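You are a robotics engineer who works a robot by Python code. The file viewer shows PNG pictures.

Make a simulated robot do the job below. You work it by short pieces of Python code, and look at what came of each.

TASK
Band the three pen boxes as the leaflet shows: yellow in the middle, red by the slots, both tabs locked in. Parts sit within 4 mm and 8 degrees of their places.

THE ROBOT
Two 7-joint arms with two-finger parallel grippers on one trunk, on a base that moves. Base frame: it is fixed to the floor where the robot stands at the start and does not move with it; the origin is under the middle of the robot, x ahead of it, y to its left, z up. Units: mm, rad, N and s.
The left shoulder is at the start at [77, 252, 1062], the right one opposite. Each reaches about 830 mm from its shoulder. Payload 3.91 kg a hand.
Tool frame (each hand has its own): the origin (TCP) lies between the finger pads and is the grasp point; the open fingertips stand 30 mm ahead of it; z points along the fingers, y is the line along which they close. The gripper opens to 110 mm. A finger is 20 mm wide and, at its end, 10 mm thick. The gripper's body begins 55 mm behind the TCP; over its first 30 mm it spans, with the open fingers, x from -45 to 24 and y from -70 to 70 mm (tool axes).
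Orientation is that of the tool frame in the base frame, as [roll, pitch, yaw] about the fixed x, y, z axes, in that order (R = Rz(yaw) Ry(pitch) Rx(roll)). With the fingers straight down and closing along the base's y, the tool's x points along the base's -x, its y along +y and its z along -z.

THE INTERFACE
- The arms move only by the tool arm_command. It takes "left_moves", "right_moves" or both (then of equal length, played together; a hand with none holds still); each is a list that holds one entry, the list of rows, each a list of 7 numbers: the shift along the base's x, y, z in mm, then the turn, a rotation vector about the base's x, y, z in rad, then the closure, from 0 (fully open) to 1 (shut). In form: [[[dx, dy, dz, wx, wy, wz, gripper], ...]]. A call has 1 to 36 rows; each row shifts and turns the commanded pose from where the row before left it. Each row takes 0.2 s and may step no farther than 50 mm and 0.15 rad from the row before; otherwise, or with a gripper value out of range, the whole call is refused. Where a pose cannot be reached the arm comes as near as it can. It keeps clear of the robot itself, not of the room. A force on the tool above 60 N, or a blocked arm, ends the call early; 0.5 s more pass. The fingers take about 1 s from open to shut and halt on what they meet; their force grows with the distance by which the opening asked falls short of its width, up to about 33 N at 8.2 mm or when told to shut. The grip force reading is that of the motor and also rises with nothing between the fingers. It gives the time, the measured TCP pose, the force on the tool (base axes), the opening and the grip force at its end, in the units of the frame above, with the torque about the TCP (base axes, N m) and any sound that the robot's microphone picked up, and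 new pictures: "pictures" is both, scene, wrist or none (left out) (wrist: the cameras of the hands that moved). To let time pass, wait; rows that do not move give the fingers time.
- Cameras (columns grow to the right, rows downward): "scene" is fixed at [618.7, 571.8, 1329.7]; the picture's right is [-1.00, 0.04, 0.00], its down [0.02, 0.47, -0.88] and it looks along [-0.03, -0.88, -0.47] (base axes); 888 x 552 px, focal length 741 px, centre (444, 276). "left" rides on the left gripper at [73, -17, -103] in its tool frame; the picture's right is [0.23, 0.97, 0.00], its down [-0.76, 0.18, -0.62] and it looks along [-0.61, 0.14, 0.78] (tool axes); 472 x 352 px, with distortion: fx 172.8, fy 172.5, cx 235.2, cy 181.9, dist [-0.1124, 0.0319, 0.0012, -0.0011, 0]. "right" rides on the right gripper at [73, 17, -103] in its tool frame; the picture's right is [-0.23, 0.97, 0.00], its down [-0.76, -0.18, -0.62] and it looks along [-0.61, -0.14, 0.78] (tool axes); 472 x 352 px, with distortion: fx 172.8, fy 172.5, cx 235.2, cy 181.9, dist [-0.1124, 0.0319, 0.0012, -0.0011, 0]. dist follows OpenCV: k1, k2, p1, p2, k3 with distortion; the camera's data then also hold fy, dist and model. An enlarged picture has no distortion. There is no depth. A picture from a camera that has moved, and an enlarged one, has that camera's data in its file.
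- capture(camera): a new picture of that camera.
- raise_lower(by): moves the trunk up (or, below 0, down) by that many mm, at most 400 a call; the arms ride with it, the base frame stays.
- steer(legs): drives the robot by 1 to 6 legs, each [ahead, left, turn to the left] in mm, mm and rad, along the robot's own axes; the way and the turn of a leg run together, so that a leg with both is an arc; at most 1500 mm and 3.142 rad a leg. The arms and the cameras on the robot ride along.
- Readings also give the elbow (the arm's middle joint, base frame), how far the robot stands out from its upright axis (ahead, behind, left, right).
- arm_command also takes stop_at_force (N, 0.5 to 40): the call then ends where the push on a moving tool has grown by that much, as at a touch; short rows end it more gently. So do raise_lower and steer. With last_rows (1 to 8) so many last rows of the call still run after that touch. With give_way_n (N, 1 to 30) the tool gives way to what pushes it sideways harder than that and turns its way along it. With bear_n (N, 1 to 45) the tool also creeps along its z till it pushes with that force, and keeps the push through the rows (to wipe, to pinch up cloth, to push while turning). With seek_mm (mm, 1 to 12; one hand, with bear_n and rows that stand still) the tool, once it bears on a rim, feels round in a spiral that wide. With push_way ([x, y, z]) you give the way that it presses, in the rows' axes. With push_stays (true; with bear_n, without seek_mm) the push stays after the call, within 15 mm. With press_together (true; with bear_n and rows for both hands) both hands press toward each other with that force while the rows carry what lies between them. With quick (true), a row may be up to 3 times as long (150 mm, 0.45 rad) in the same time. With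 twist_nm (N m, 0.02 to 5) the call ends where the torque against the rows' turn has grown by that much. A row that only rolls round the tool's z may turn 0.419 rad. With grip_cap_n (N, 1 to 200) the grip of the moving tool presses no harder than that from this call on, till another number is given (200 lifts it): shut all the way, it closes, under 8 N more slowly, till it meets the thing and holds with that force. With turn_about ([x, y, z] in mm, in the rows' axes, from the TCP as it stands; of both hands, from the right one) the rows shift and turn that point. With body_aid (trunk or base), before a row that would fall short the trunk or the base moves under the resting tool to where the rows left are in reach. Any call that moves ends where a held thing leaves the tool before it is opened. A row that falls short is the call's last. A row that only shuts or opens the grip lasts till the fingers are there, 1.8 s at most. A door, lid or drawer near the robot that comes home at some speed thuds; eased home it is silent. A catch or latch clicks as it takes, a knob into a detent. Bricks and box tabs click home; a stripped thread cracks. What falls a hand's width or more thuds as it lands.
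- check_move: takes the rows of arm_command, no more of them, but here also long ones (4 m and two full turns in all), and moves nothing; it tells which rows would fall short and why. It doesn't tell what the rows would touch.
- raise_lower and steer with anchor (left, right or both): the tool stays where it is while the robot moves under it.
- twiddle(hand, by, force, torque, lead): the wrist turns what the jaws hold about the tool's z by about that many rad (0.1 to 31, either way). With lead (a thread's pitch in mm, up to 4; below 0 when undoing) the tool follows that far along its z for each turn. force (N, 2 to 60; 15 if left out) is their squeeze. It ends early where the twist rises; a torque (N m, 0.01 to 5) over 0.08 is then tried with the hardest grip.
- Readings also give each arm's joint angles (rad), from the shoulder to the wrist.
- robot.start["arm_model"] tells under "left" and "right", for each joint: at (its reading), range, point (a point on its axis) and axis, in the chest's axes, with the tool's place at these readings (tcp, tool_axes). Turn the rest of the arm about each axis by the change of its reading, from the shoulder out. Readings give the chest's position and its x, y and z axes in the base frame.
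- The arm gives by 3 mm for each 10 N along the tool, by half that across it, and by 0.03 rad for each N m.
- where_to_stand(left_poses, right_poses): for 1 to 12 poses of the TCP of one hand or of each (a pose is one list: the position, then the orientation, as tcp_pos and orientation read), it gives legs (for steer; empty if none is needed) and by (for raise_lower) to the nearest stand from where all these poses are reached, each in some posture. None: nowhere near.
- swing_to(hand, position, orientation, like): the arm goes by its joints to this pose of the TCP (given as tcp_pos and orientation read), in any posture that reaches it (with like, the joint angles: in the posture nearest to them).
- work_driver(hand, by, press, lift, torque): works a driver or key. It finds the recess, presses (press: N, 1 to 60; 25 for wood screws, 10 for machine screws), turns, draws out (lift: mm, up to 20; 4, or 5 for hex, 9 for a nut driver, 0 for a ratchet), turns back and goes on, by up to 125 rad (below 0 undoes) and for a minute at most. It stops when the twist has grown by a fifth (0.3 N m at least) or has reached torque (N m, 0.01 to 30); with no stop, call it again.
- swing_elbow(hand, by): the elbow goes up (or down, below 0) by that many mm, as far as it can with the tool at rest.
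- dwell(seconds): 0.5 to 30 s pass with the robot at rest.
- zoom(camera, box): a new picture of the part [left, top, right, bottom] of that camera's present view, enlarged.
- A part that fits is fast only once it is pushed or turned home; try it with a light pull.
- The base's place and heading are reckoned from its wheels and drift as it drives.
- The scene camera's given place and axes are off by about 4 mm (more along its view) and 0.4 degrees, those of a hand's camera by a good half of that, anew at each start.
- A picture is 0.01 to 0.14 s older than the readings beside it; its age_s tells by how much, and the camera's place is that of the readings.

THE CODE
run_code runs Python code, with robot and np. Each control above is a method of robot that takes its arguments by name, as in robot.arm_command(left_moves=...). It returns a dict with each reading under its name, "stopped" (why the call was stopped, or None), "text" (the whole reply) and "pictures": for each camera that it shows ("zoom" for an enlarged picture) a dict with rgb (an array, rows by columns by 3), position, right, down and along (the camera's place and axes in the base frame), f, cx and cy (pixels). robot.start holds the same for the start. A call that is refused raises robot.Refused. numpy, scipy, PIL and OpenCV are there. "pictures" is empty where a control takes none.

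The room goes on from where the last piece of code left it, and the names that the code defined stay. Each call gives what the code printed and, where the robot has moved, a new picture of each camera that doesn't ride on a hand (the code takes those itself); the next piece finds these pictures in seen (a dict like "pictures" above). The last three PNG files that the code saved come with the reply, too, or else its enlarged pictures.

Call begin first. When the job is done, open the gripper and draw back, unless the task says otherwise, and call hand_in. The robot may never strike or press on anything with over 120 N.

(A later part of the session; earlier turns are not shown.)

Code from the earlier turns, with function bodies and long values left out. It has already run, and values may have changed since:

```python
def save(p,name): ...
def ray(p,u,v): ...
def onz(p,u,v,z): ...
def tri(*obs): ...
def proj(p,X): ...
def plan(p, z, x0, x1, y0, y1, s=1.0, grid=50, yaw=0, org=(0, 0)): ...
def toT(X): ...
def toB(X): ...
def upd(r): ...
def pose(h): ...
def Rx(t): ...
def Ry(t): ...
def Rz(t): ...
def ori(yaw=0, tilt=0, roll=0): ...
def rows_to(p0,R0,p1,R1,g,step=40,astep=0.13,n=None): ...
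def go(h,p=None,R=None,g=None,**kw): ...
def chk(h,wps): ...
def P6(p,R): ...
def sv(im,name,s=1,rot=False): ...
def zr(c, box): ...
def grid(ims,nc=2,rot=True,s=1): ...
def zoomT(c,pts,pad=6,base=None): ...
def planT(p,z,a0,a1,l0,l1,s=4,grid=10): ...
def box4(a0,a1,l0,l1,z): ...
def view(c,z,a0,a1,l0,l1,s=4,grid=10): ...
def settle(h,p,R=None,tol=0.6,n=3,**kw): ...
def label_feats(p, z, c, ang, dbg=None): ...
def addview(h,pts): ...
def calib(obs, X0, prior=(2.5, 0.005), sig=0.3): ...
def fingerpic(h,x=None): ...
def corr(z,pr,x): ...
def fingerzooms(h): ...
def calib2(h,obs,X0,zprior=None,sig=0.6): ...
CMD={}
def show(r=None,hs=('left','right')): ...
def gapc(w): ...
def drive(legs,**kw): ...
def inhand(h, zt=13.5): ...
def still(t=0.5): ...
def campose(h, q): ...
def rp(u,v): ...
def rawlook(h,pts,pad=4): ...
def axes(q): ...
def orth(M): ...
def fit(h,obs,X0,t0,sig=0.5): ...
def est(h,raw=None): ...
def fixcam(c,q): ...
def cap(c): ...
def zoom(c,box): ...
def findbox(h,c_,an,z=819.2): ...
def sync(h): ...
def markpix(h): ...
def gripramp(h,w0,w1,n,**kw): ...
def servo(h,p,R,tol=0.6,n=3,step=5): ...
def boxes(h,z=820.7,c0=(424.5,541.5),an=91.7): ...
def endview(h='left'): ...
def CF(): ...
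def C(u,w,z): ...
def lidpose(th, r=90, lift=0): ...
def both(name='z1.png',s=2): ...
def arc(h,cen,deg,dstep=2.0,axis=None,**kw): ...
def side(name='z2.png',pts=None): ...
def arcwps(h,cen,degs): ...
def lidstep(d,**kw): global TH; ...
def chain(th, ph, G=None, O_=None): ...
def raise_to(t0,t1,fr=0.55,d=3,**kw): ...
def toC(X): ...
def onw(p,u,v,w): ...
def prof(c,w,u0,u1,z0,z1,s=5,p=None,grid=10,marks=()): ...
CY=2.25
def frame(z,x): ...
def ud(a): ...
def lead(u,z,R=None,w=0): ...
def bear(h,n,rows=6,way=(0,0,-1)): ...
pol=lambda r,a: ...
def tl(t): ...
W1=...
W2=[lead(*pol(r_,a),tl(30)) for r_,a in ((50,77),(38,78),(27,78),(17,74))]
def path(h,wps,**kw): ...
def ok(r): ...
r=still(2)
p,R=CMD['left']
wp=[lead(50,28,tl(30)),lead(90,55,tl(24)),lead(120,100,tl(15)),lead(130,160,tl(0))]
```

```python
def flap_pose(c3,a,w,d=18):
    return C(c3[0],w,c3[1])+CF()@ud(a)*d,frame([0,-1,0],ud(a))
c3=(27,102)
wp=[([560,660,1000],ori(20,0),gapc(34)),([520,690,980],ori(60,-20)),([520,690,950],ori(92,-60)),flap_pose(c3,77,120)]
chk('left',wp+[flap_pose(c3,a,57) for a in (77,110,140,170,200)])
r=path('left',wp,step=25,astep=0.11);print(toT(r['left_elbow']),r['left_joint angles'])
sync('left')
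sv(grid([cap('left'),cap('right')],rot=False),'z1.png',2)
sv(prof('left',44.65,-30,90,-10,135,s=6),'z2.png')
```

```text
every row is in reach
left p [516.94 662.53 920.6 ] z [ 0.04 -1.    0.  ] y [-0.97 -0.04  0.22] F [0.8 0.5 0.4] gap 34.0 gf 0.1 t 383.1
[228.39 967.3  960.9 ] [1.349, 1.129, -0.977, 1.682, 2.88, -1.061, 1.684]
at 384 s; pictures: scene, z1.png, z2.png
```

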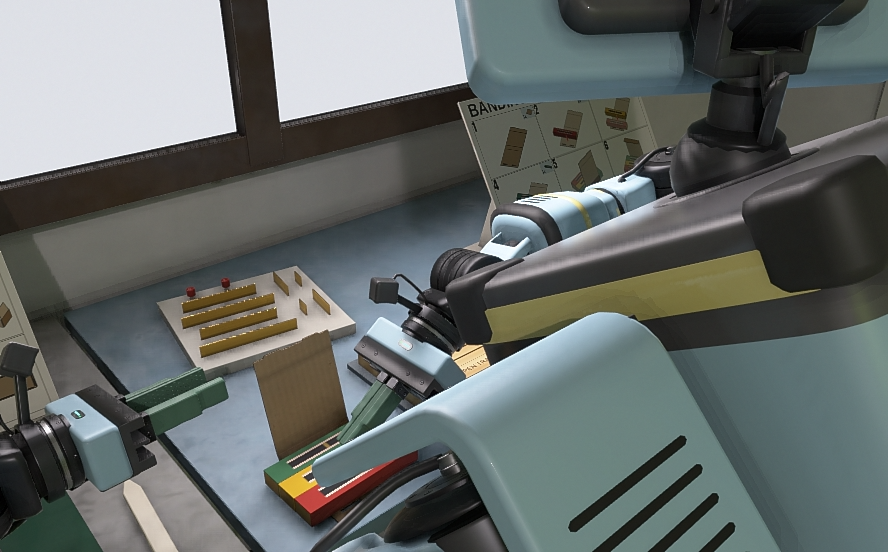

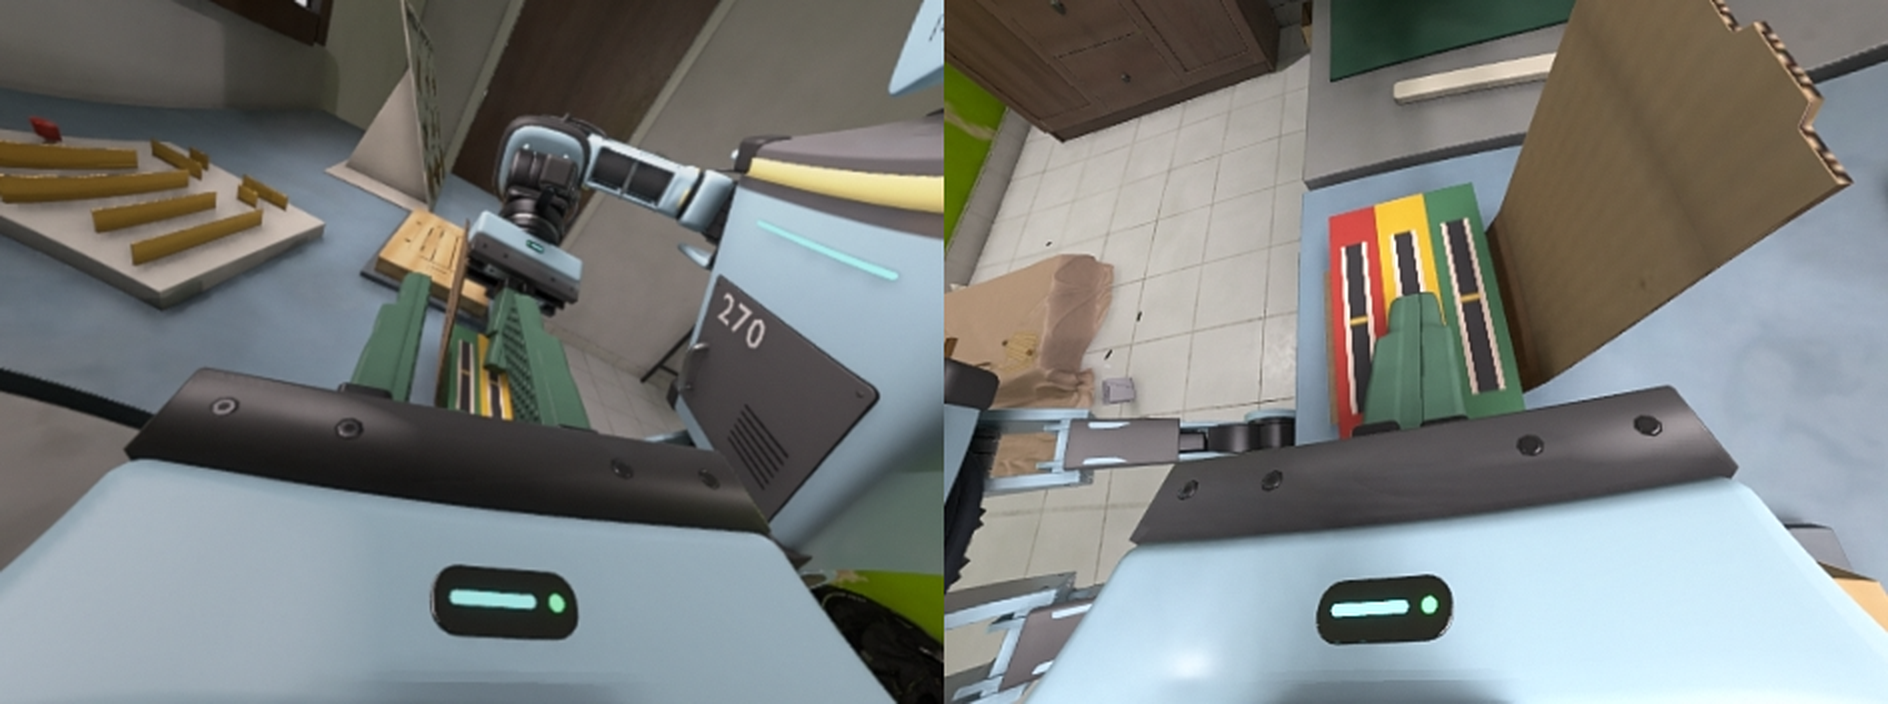

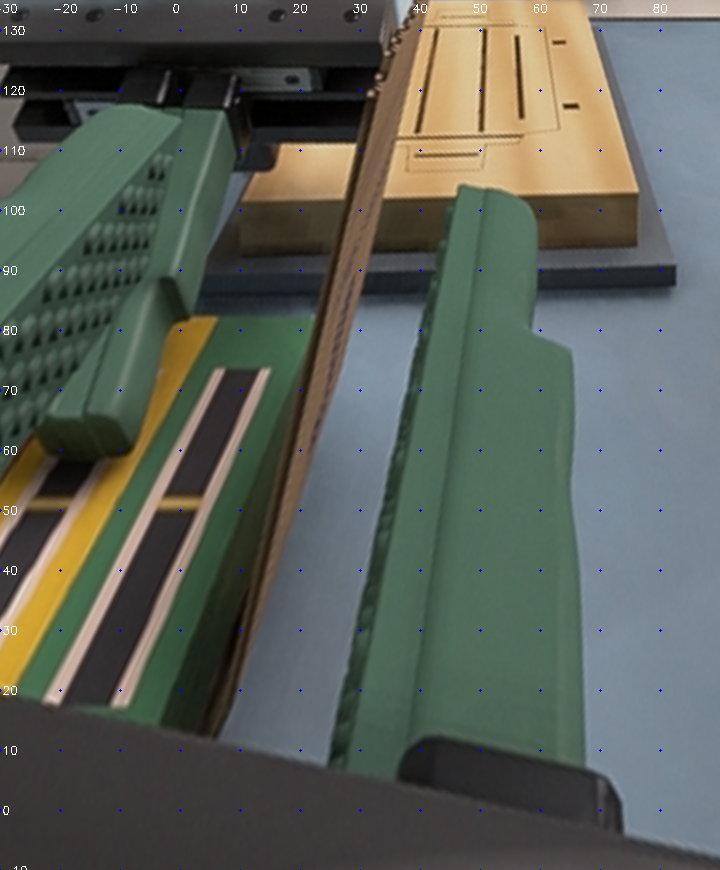

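```python
c3=(27.3,101.3)
p,R=flap_pose(c3,77,57)
go('left',p,R,gapc(24),step=10);servo('left',p,R,n=2)
def lz(name,box=(170,60,300,200),s=2): 
    z=zoom('left',box);sv(z,name,s);return z
sv(prof('left',44.65,0,60,80,140,s=12),'z2.png')
r=gripramp('left',24,0,6,grip_cap_n=16);r=still(1.5);show(r)
sv(grid([cap('left'),cap('right')],rot=False),'z1.png',2)
```

```text
left p [520.97 601.19 920.9 ] z [ 0.04 -1.   -0.  ] y [-0.97 -0.04  0.22] F [-0.35 -0.1  -0.2 ] gap 23.3 gf 0.0 t 385.4
servo left [519.32 602.18 919.98] err [-0.27  0.29 -0.06] [-0.22 -0.06  0.23]
left p [521.09 602.12 920.1 ] z [ 0.04 -1.    0.  ] y [-0.97 -0.04  0.22] F [-0.68  0.43 -0.1 ] gap 1.4 gf 17.1 t 391.1
left p [521.17 602.06 920.1 ] z [ 0.04 -1.    0.  ] y [-0.97 -0.04  0.22] F [-0.31  0.25 -0.2 ] gap 1.4 gf 17.5 t 392.6
right p [452.14 510.3  844.9 ] z [-0.03  0.83 -0.56] y [1.   0.04 0.  ] F [-0.45  0.24  5.8 ] gap 0.0 gf 21.2 t 392.6
at 393 s; pictures: scene, z2.png, z1.png
```

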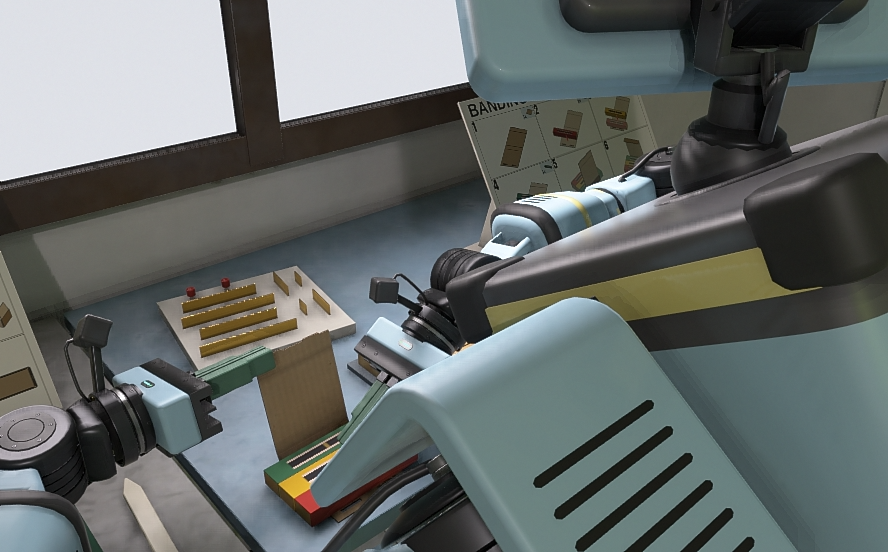

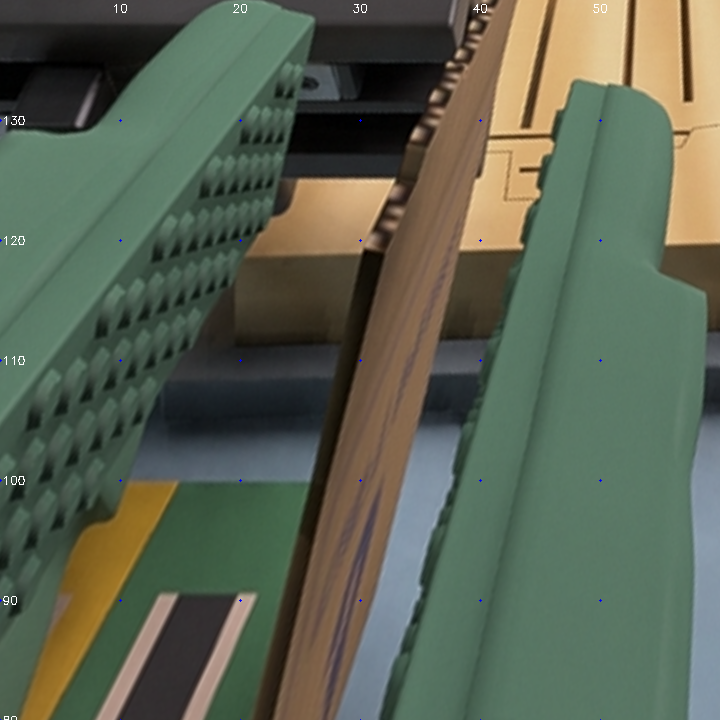

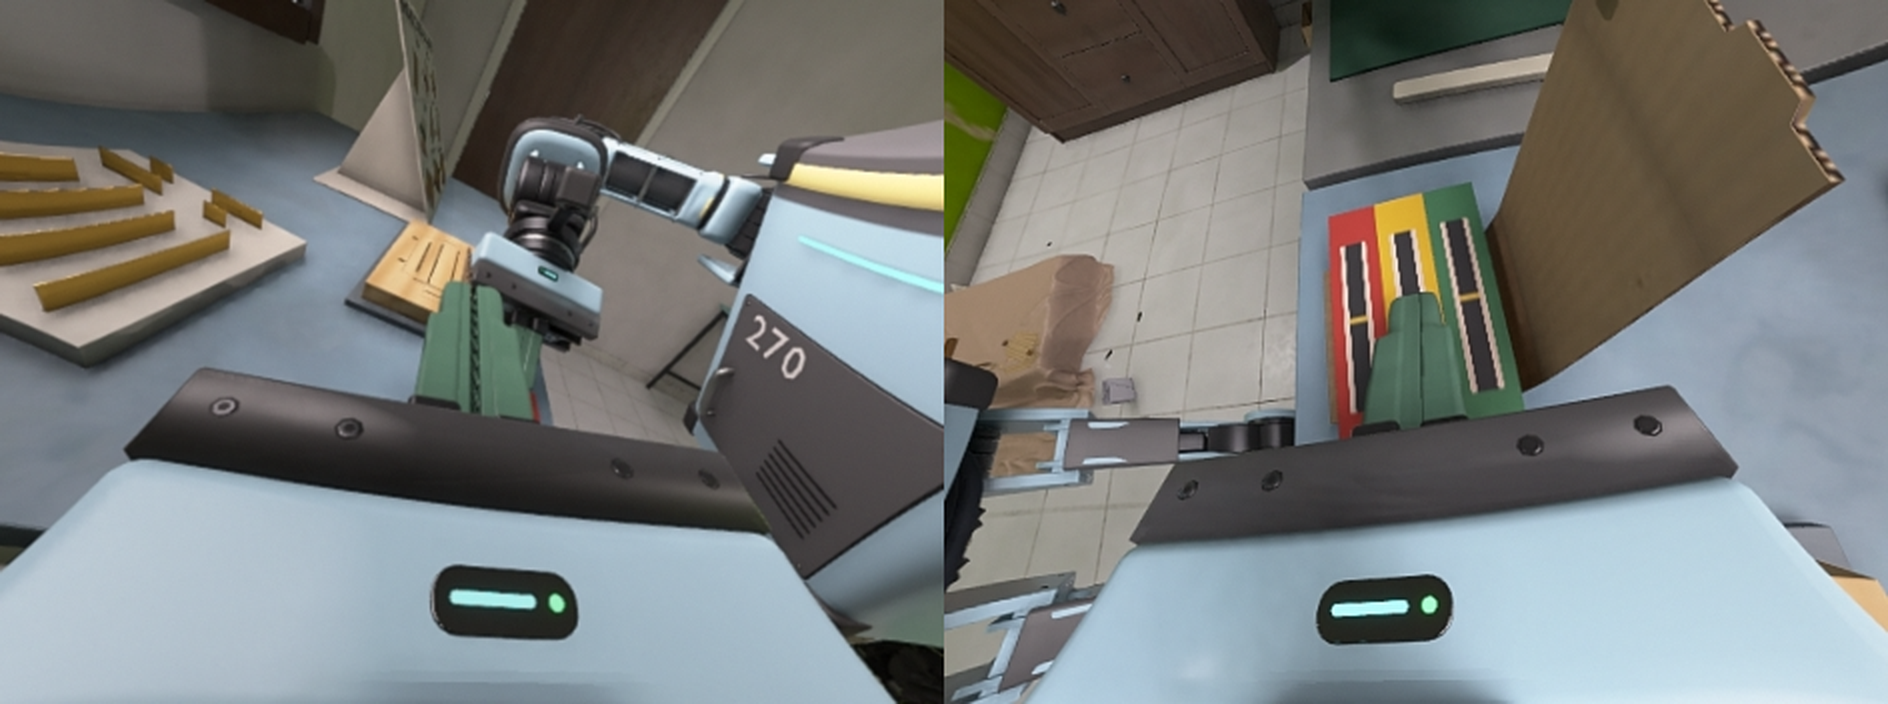

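```python
cen=C(27,0,101);FA=77
p,R=CMD['left'];d=CF()@np.array([-4,0,-0.3])
go('left',p+d,step=2,quiet=True);cen=cen+d
def rollstep(dg):
    global FA
    r=arc('left',cen,dg,dstep=4,quiet=True);FA+=dg
    r2=still(0.6);p,R=pose('left')
    print('FA',FA,'err',p-CMD['left'][0],'F',toT(r2['left_force']),'T',toT(r2['left_wrist_torque']),'Fr',toT(r2['right_force']),'gap',r2['left_finger_gap'],r['stopped'] or '',r2['left_joint angles'][4:])
    return ok(r) and np.linalg.norm(r2['left_force'])<4
for k in range(5):
    if not rollstep(20): break
sv(grid([cap('left'),cap('right')],rot=False),'z1.png',2)
sv(prof('right',-44.65,-30,70,-10,130,s=6),'z2.png')
```

```text
FA 97 err [2.04 0.75 0.96] F [-0.35  0.68  3.2 ] T [-0.08  0.06 -0.02] Fr [-1.    0.05  6.6 ] gap 1.4  [2.468, -1.005, 1.655]
FA 117 err [1.24 0.77 1.  ] F [0.89 2.64 2.1 ] T [-0.03 -0.01 -0.02] Fr [-0.98  0.55  6.3 ] gap 1.4  [2.4, -1.035, 1.356]
FA 137 err [0.25 0.54 0.29] F [0.14 0.79 0.6 ] T [-0.01  0.08 -0.05] Fr [-0.09  0.2   6.4 ] gap 1.4  [2.33, -1.079, 1.047]
FA 157 err [ 1.96 -0.28  1.41] F [-1.29 -0.62 -0.1 ] T [ 0.07  0.11 -0.04] Fr [0.19 0.23 6.3 ] gap 1.5  [2.276, -1.115, 0.728]
FA 177 err [ 0.47 -0.01  1.32] F [-1.35 -0.7   0.5 ] T [ 0.06  0.11 -0.07] Fr [-0.68 -0.35  6.9 ] gap 1.5  [2.208, -1.161, 0.415]
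at 404 s; pictures: scene, z1.png, z2.png
```

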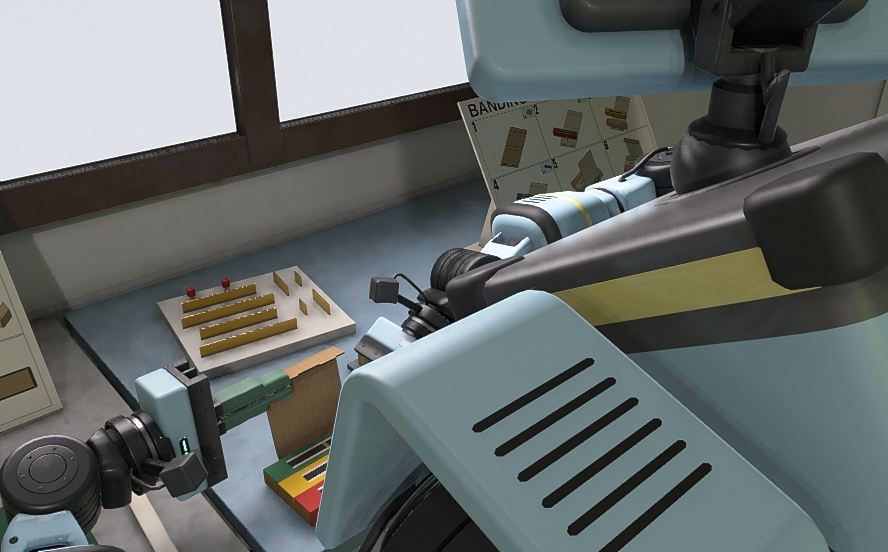

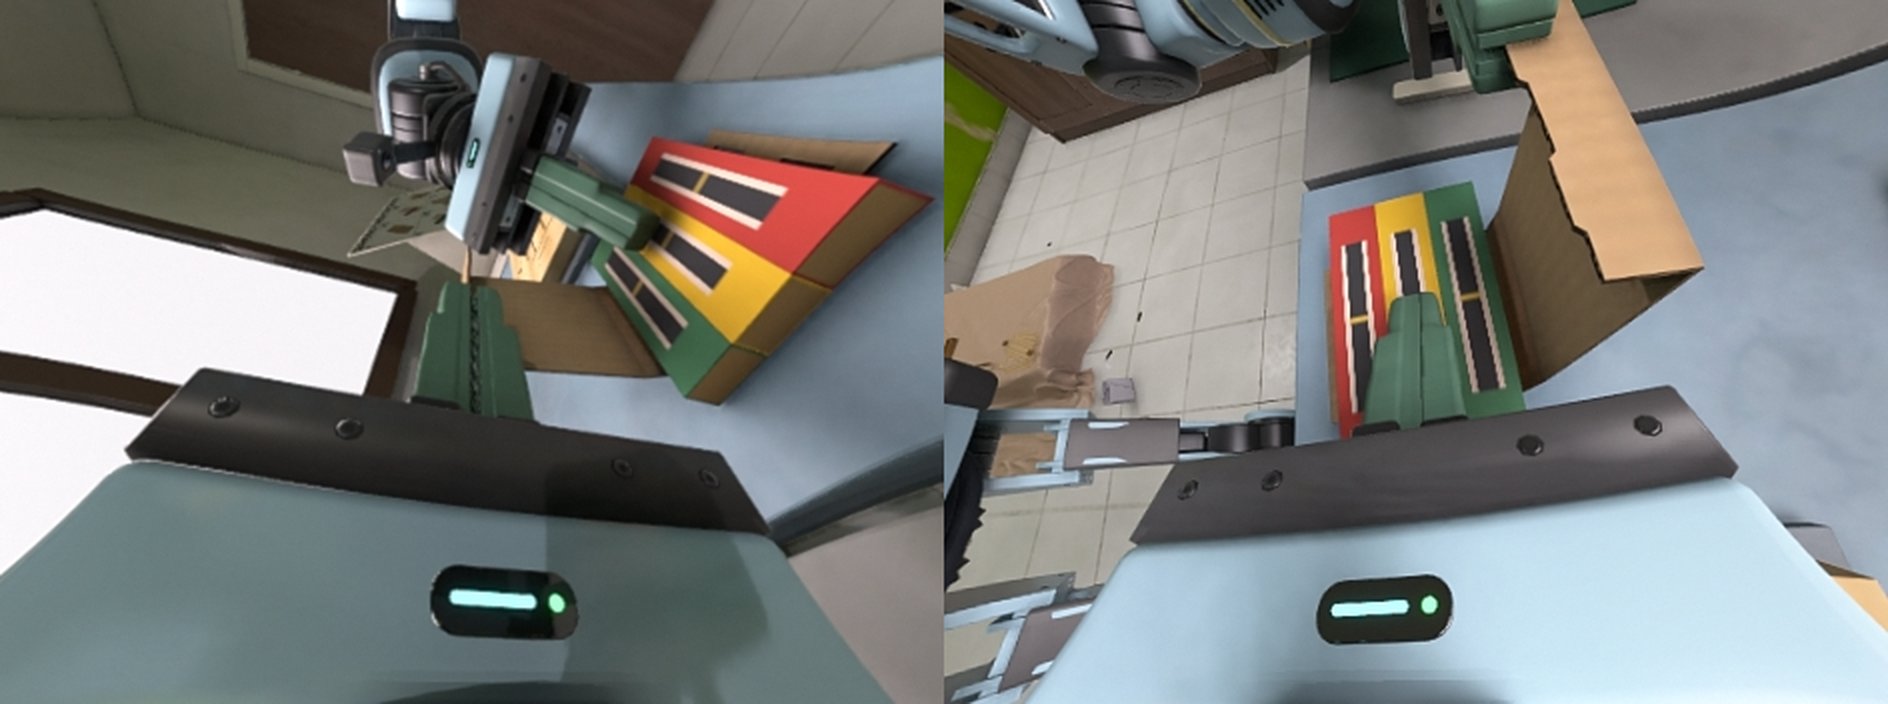

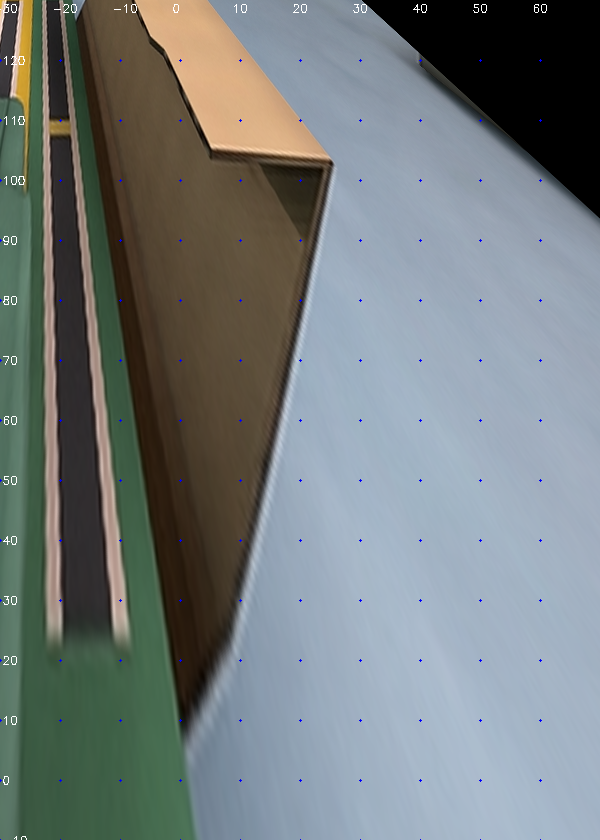

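```python
rollstep(10);rollstep(9);still(1.5)
i0=prof('right',-44.65,-30,70,-10,130,s=6)
rollstep(-15);rollstep(-14)
gripramp('left',0,16,4)
p,R=CMD['left']
go('left',p-40*R[:,2],step=10);still(1)
sv(grid([cap('left'),cap('right')],rot=False),'z1.png',2)
sv(np.hstack([i0,prof('right',-44.65,-30,70,-10,130,s=6),prof('left',44.65,-30,70,-10,130,s=6)]),'z2.png')
```

```text
FA 187 err [0.4  1.34 1.55] F [-1.55  0.63 -0.4 ] T [-0.02  0.1  -0.04] Fr [0.43 0.68 6.5 ] gap 1.5  [2.182, -1.196, 0.248]
FA 196 err [2.14 0.39 0.32] F [-0.75 -0.28 -0.4 ] T [ 0.03  0.09 -0.09] Fr [-0.25 -0.31  5.6 ] gap 1.5  [2.154, -1.22, 0.099]
FA 181 err [2.29 0.87 2.57] F [-0.58  0.09 -0.7 ] T [ 0.02  0.07 -0.01] Fr [ 0.24 -0.33  6.3 ] gap 1.7  [2.21, -1.168, 0.335]
FA 167 err [0.14 0.84 1.64] F [-0.71  0.71  0.1 ] T [-0.01 -0.   -0.12] Fr [-0.44  0.1   6.  ] gap 1.7  [2.246, -1.133, 0.569]
left p [495.81 601.37 907.9 ] z [ 0.04 -1.    0.  ] y [-0.22 -0.01 -0.97] F [ 0.54 -0.45 -0.9 ] gap 15.7 gf 0.1 t 414.2
left p [493.38 641.27 906.3 ] z [ 0.04 -1.    0.  ] y [-0.22 -0.01 -0.97] F [0.15 0.65 0.2 ] gap 15.7 gf 0.0 t 415.7
at 417 s; pictures: scene, z1.png, z2.png
```

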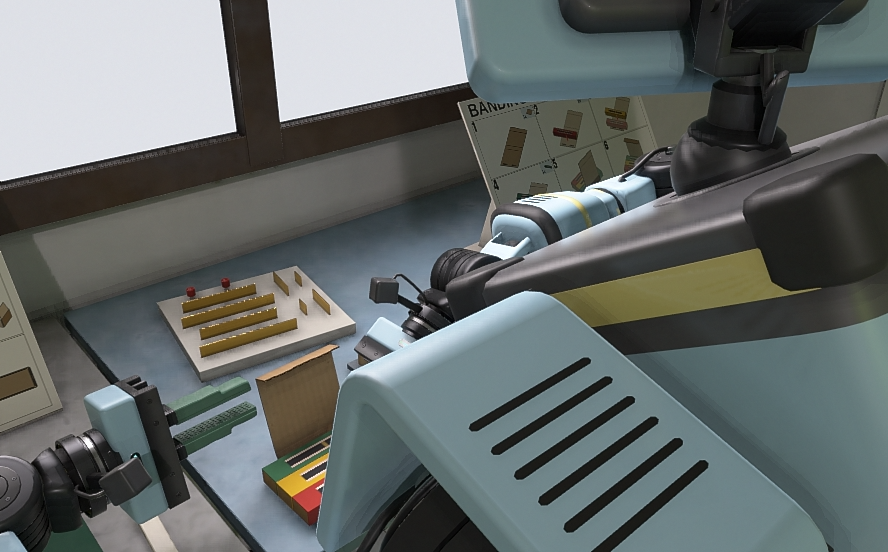

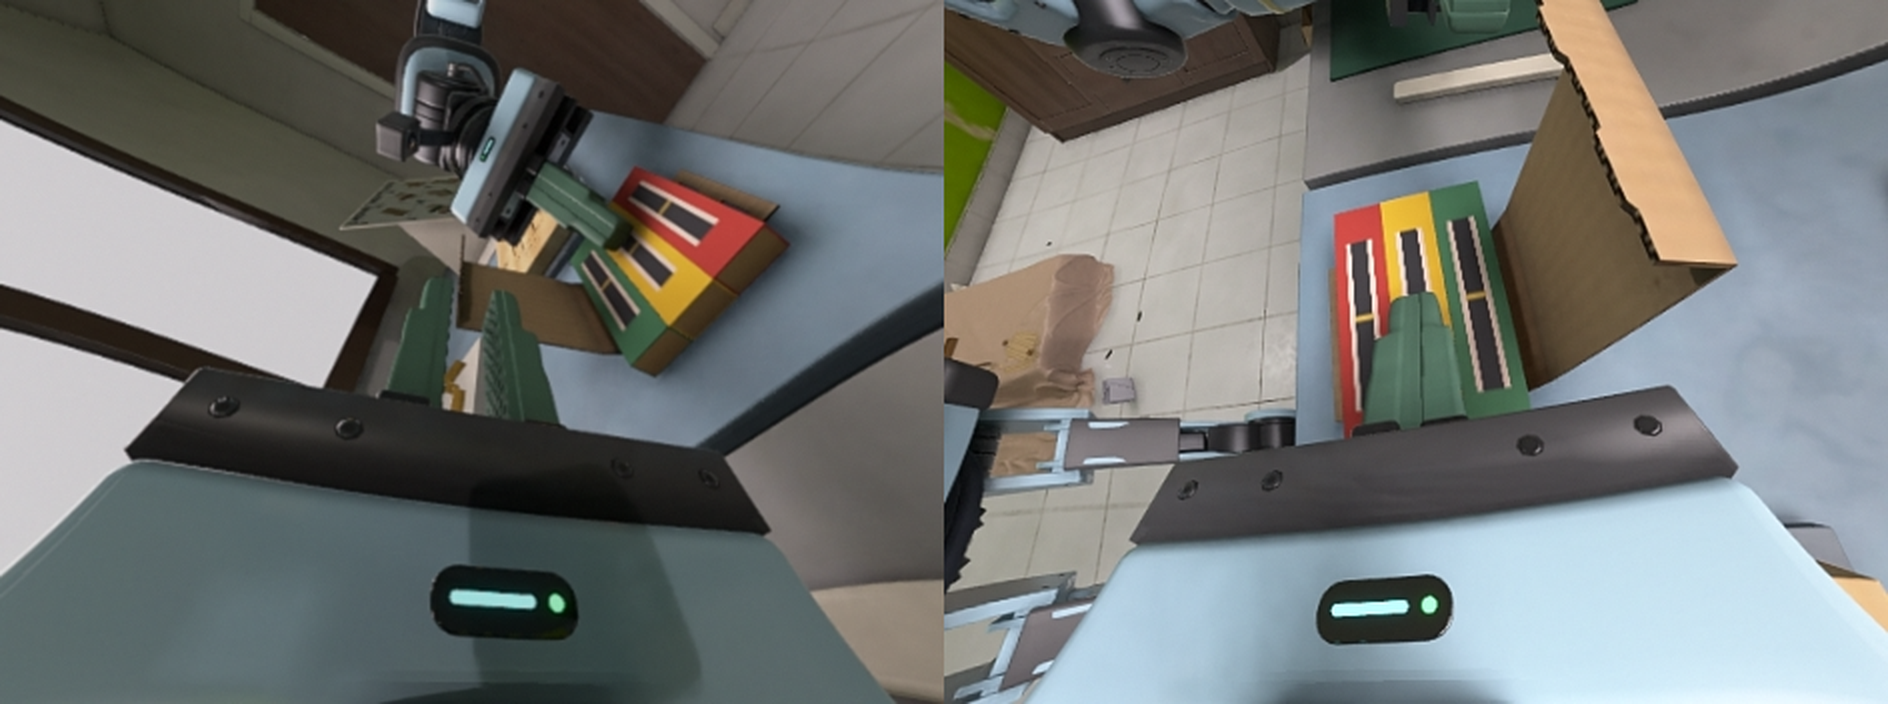

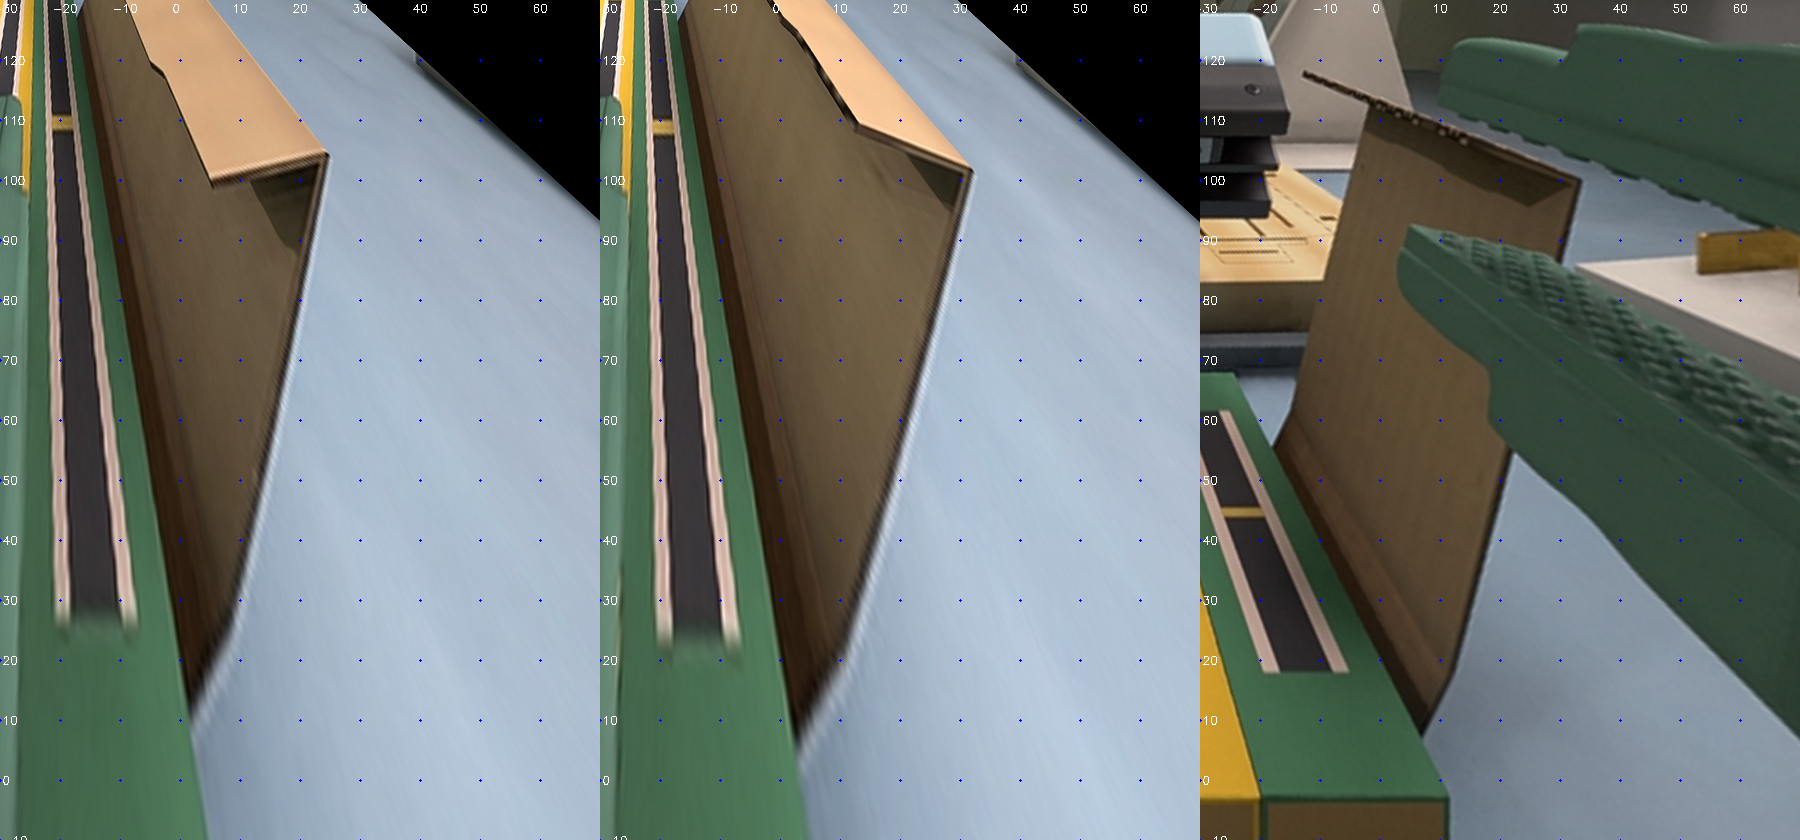

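```python
p,R=CMD['left']
RLH=Rz(CY)@ori(90,-55)
wp=[(p-25*R[:,2],R)]+[(C(10,125,115),frame([0,-1,0],ud(a))) for a in (140,110,90)]+[(C(-55,100,85),RLH,1.0)]
chk('left',wp)
path('left',wp,step=20,astep=0.11,hold=4)
go('right',pose('right')[0]+[0,0,10],step=3,meas=True)
go('right',CMD['right'][0]+CF()@np.array([0,-85,35]),step=15);sync('right');sync('left')
sv(grid([cap('left'),cap('right')],rot=False),'z1.png',2)
i1,zq=view('left',802.0,385,520,470,620,s=6)
i2=planT(zq,820.5,385,520,470,620,s=6)
sv(np.hstack([i1,i2]),'z2.png');boxes('right')
```

```text
every row is in reach
left p [433.68 641.73 888.1 ] z [ 0.04 -0.82 -0.58] y [-1.   -0.04 -0.  ] F [-0.36  0.82 -0.2 ] gap 0.0 gf 0.0 t 421.9
right p [453.14 511.04 853.9 ] z [-0.04  0.82 -0.57] y [ 1.    0.04 -0.  ] F [-0.42 -0.04  0.7 ] gap 0.0 gf 21.5 t 423.0
right p [455.28 424.52 887.7 ] z [-0.03  0.82 -0.57] y [1.   0.04 0.  ] F [0.06 0.08 0.4 ] gap 0.0 gf 21.3 t 424.8
box [423.56 542.18 820.7 ] ang 91.70 len 46.41 [360, 359]
box [450.57 543.39 820.7 ] ang 91.64 len 46.31 [358, 359]
box [477.72 544.39 820.7 ] ang 91.63 len 46.90 [369, 381]
at 426 s; pictures: scene, z1.png, z2.png
```

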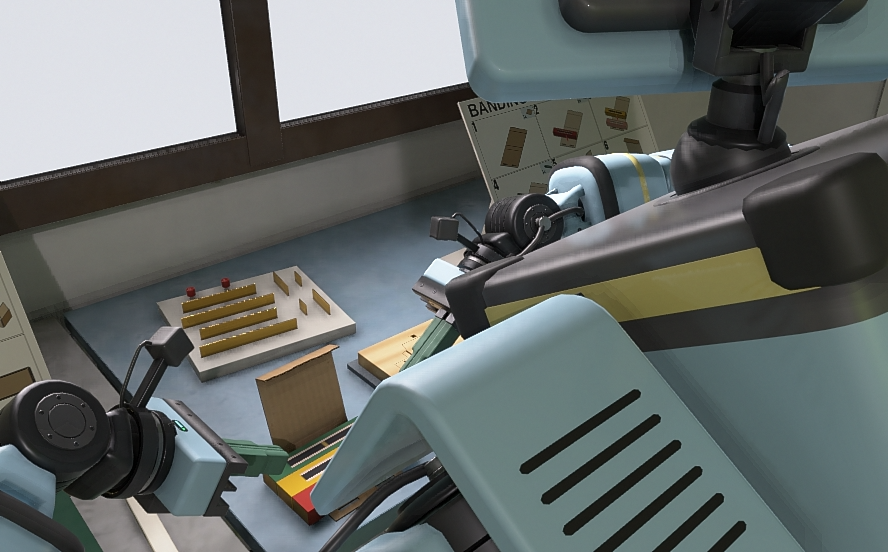

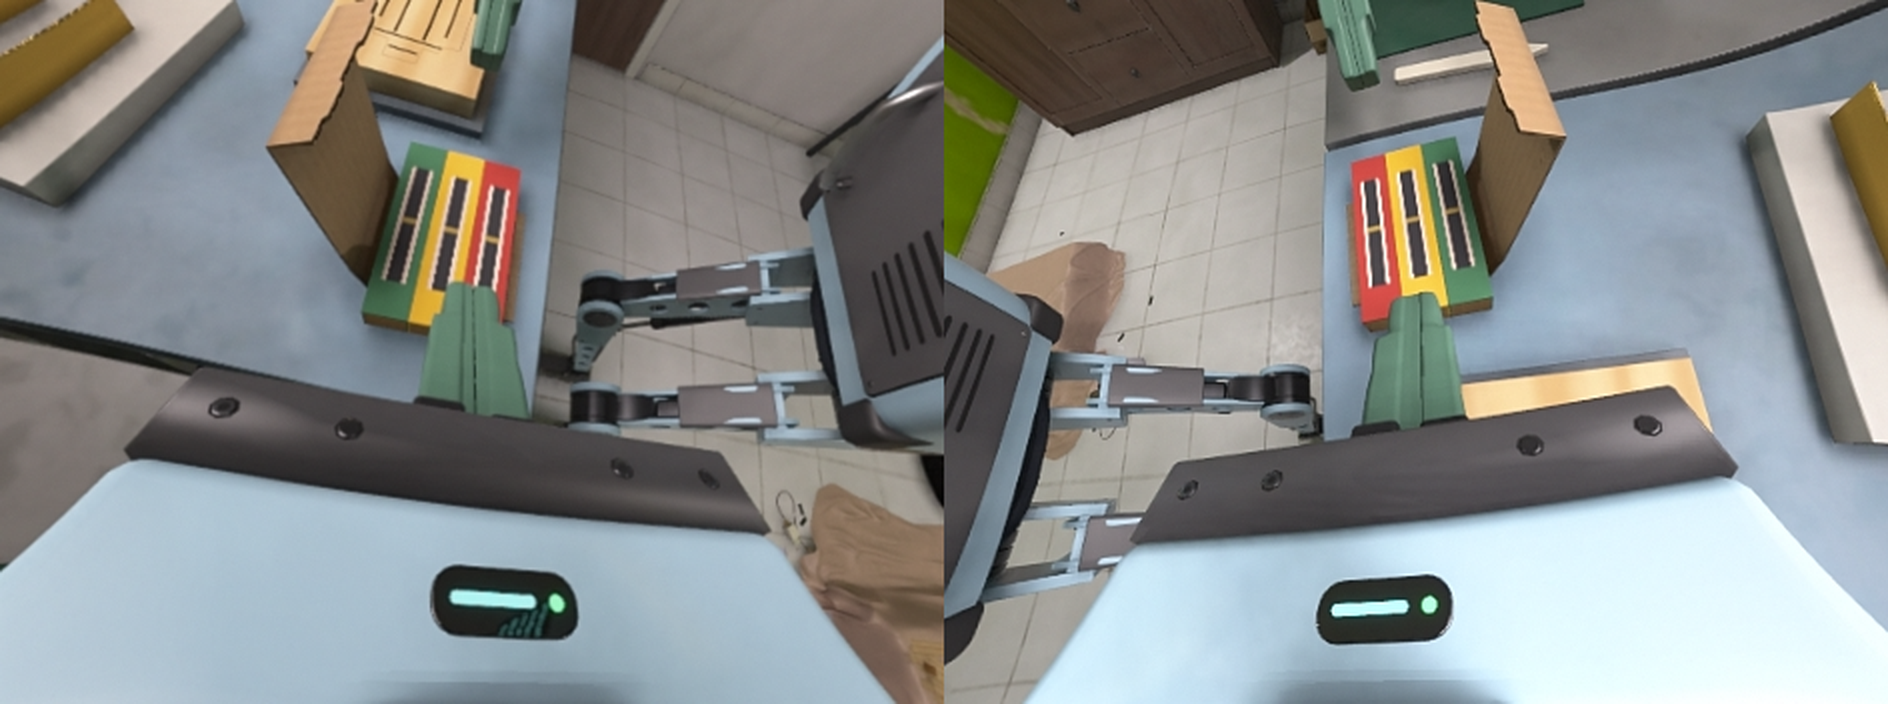

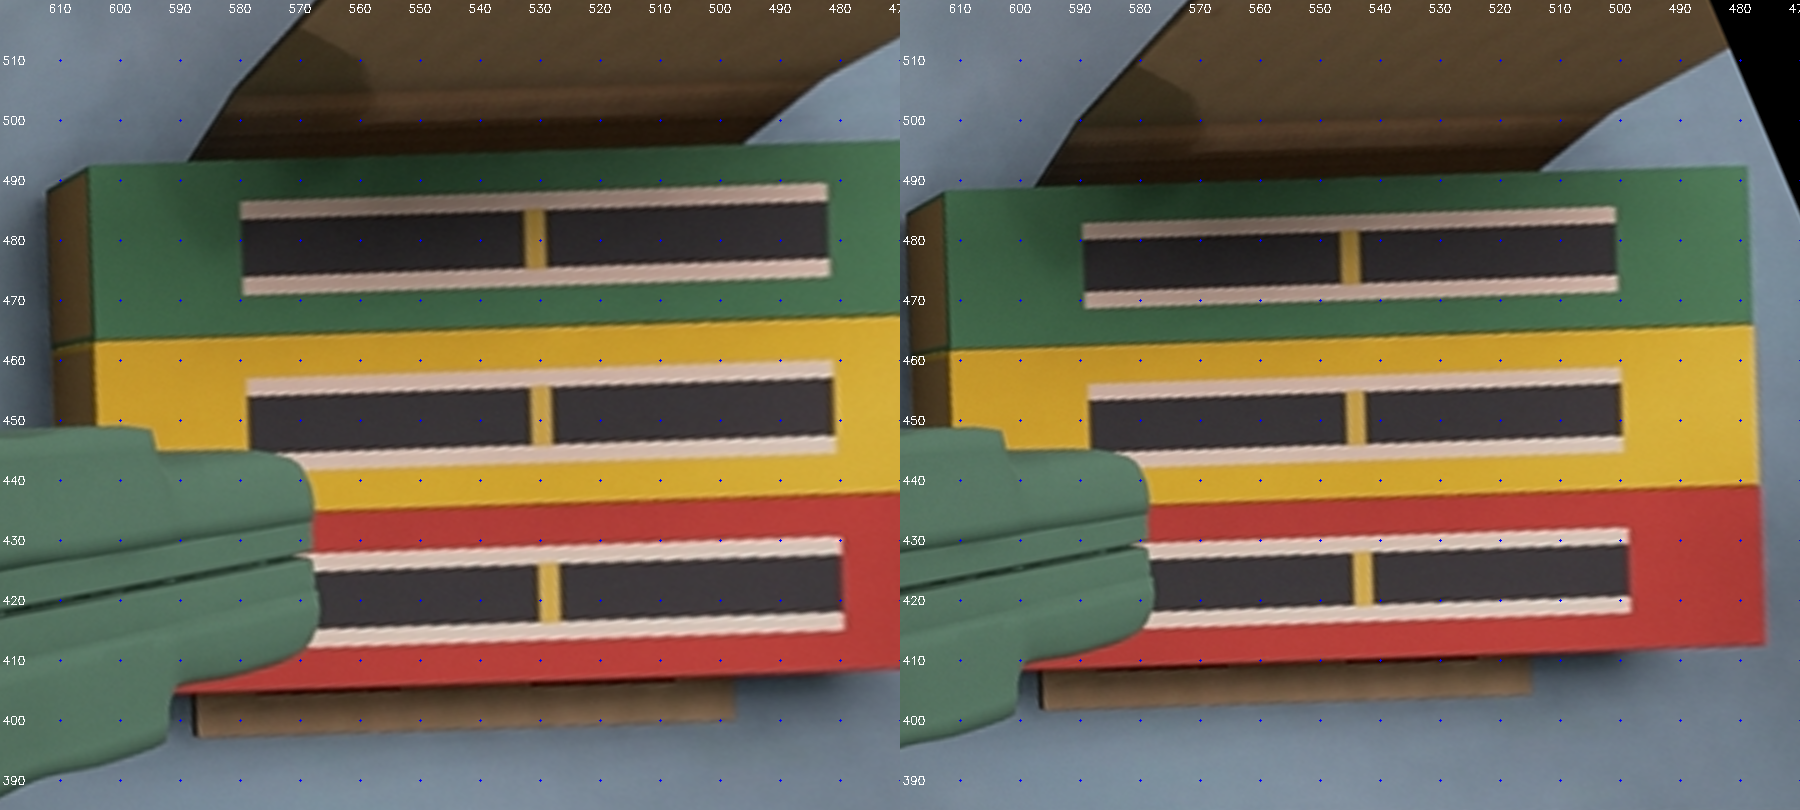

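```python
O=np.array([491.6,544.8,801.2]);CY=1.8
RH=Rz(CY)@ori(-90,-55);RLH=Rz(CY)@ori(90,-55)
pl=C(-68,27,19.3)-30*RLH[:,2]+10*RLH[:,0]
path('left',[(pl+[0,25,25],RLH),(pl+[0,0,9],RLH)],step=12);servo('left',pl+[0,0,8],RLH,n=2)
r=go('left',CMD['left'][0]+[0,0,-14],step=1,stop_at_force=1.5)
bear('left',5)
def pushpose(th,r=68,w=-17,extra=0,ph=None):
    t=np.radians(th)
    if ph is None: ph=min(91,63+max(0,th-76)*0.57)
    c2=20.7*ud(ph);n=np.array([np.sin(t),0,-np.cos(t)])
    s=max(15*np.sin(t)+36.5*np.cos(t)*(th<90),15*np.sin(t)+3.3*np.cos(t),8*np.sin(t)-8.2*np.cos(t))+0.8
    T=c2+r*ud(th)+(s+extra)*n
    return C(T[0],w,T[2])-30*RH[:,2],RH
wp=[pushpose(76,extra=18,w=-85),pushpose(76,extra=18),pushpose(76,extra=3)]
w2=[pushpose(t) for t in range(80,121,4)]
chk('right',wp+w2+[pushpose(t) for t in range(125,181,10)])
r=path('right',wp,step=15)
if ok(r): r=path('right',w2,step=6,stop_at_force=4)
show(r,('left',))
def both2(name='z1.png'): sv(grid([cap('left'),cap('right')],rot=False),name,2)
both2()
```

```text
left p [423.01 589.3  856.6 ] z [ 0.03 -0.82 -0.57] y [-1.   -0.03 -0.  ] F [ 0.28  0.03 -0.1 ] gap 0.0 gf 0.1 t 427.5
servo left [422.26 588.53 854.2 ] err [0.06 0.05 0.3 ] [ 0.02 -0.13 -0.3 ]
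left p [422.37 586.33 846.2 ] z [ 0.02 -0.82 -0.57] y [-1.   -0.03 -0.  ] F [-0.42 -0.82  0.4 ] gap 0.0 gf 0.1 t 432.8
    ["stopped in row 12 (left hand): the force on the tool changed by as much as was asked; the commanded pose now lies on the row's line, as far along as the tool got"]
left p [423.07 586.39 846.  ] z [ 0.02 -0.82 -0.57] y [-1.   -0.03  0.  ] F [ 0.32 -0.4   4.8 ] gap 0.0 gf 0.1 t 434.1
every row is in reach
right p [545.63 507.07 896.7 ] z [-0.03  0.82 -0.57] y [ 1.    0.04 -0.  ] F [-0.46 -0.4   0.7 ] gap 0.0 gf 21.1 t 437.4
right p [472.94 502.18 905.6 ] z [-0.03  0.82 -0.57] y [ 1.    0.03 -0.  ] F [ 0.58 -0.87  0.9 ] gap 0.0 gf 21.5 t 441.5
left p [422.53 586.84 845.9 ] z [ 0.02 -0.82 -0.57] y [-1.   -0.03  0.  ] F [ 0.18 -0.41  5.  ] gap 0.0 gf 0.1 t 441.5
at 441 s; pictures: scene, z1.png
```

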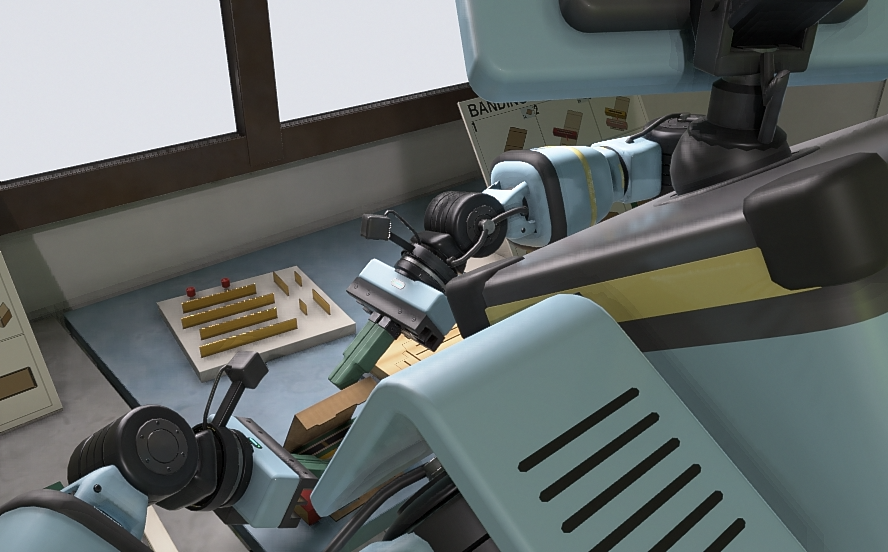

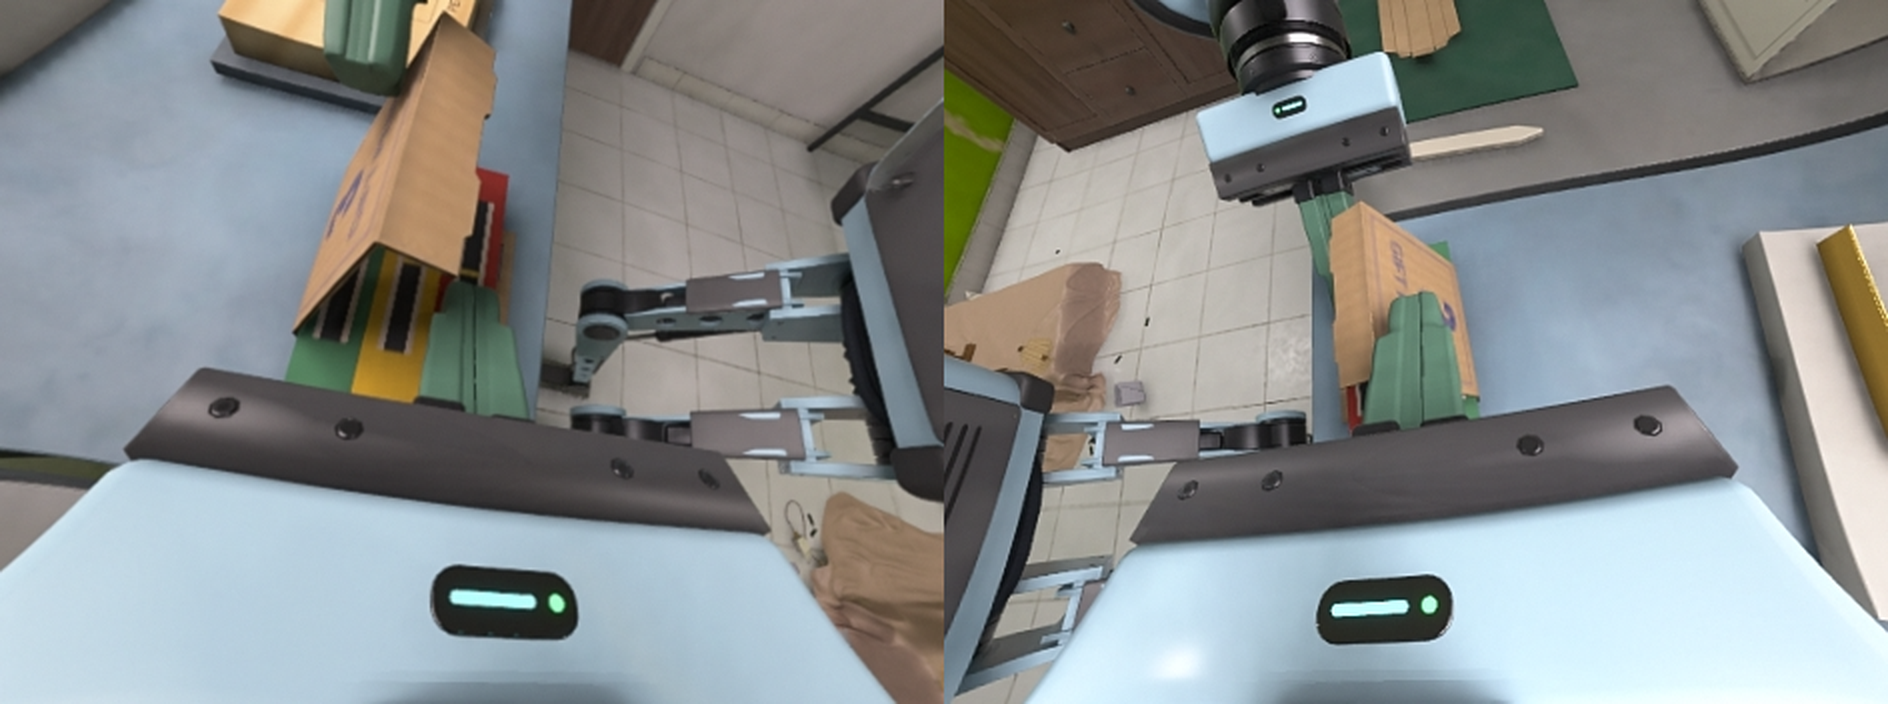

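```python
r=path('right',[pushpose(t) for t in (124,128,131,134)],step=6,stop_at_force=4)
go('left',pose('left')[0]+[0,0,3],step=1.5,meas=True)
go('left',CMD['left'][0]+CF()@np.array([0,40,3]),step=8)
go('left',C(-75,125,70),step=15);sync('left')
both2();sv(prof('left',44.65,-110,30,-10,110,s=7),'z2.png')
```

```text
right p [453.59 501.7  896.1 ] z [-0.03  0.82 -0.57] y [ 1.    0.04 -0.  ] F [ 1.09 -0.25 -0.1 ] gap 0.0 gf 21.2 t 442.9
left p [423.38 586.14 845.8 ] z [ 0.02 -0.82 -0.57] y [-1.   -0.03 -0.  ] F [-0.13 -0.15 -0.4 ] gap 0.0 gf 0.2 t 443.7
left p [420.86 627.81 849.  ] z [ 0.02 -0.82 -0.57] y [-1.   -0.03 -0.  ] F [ 0.16 -0.91 -0.5 ] gap 0.0 gf 0.0 t 445.3
left p [413.22 666.57 869.4 ] z [ 0.02 -0.82 -0.57] y [-1.   -0.03 -0.  ] F [ 0.1   0.44 -1.  ] gap 0.0 gf 0.1 t 446.6
at 447 s; pictures: scene, z1.png, z2.png
```

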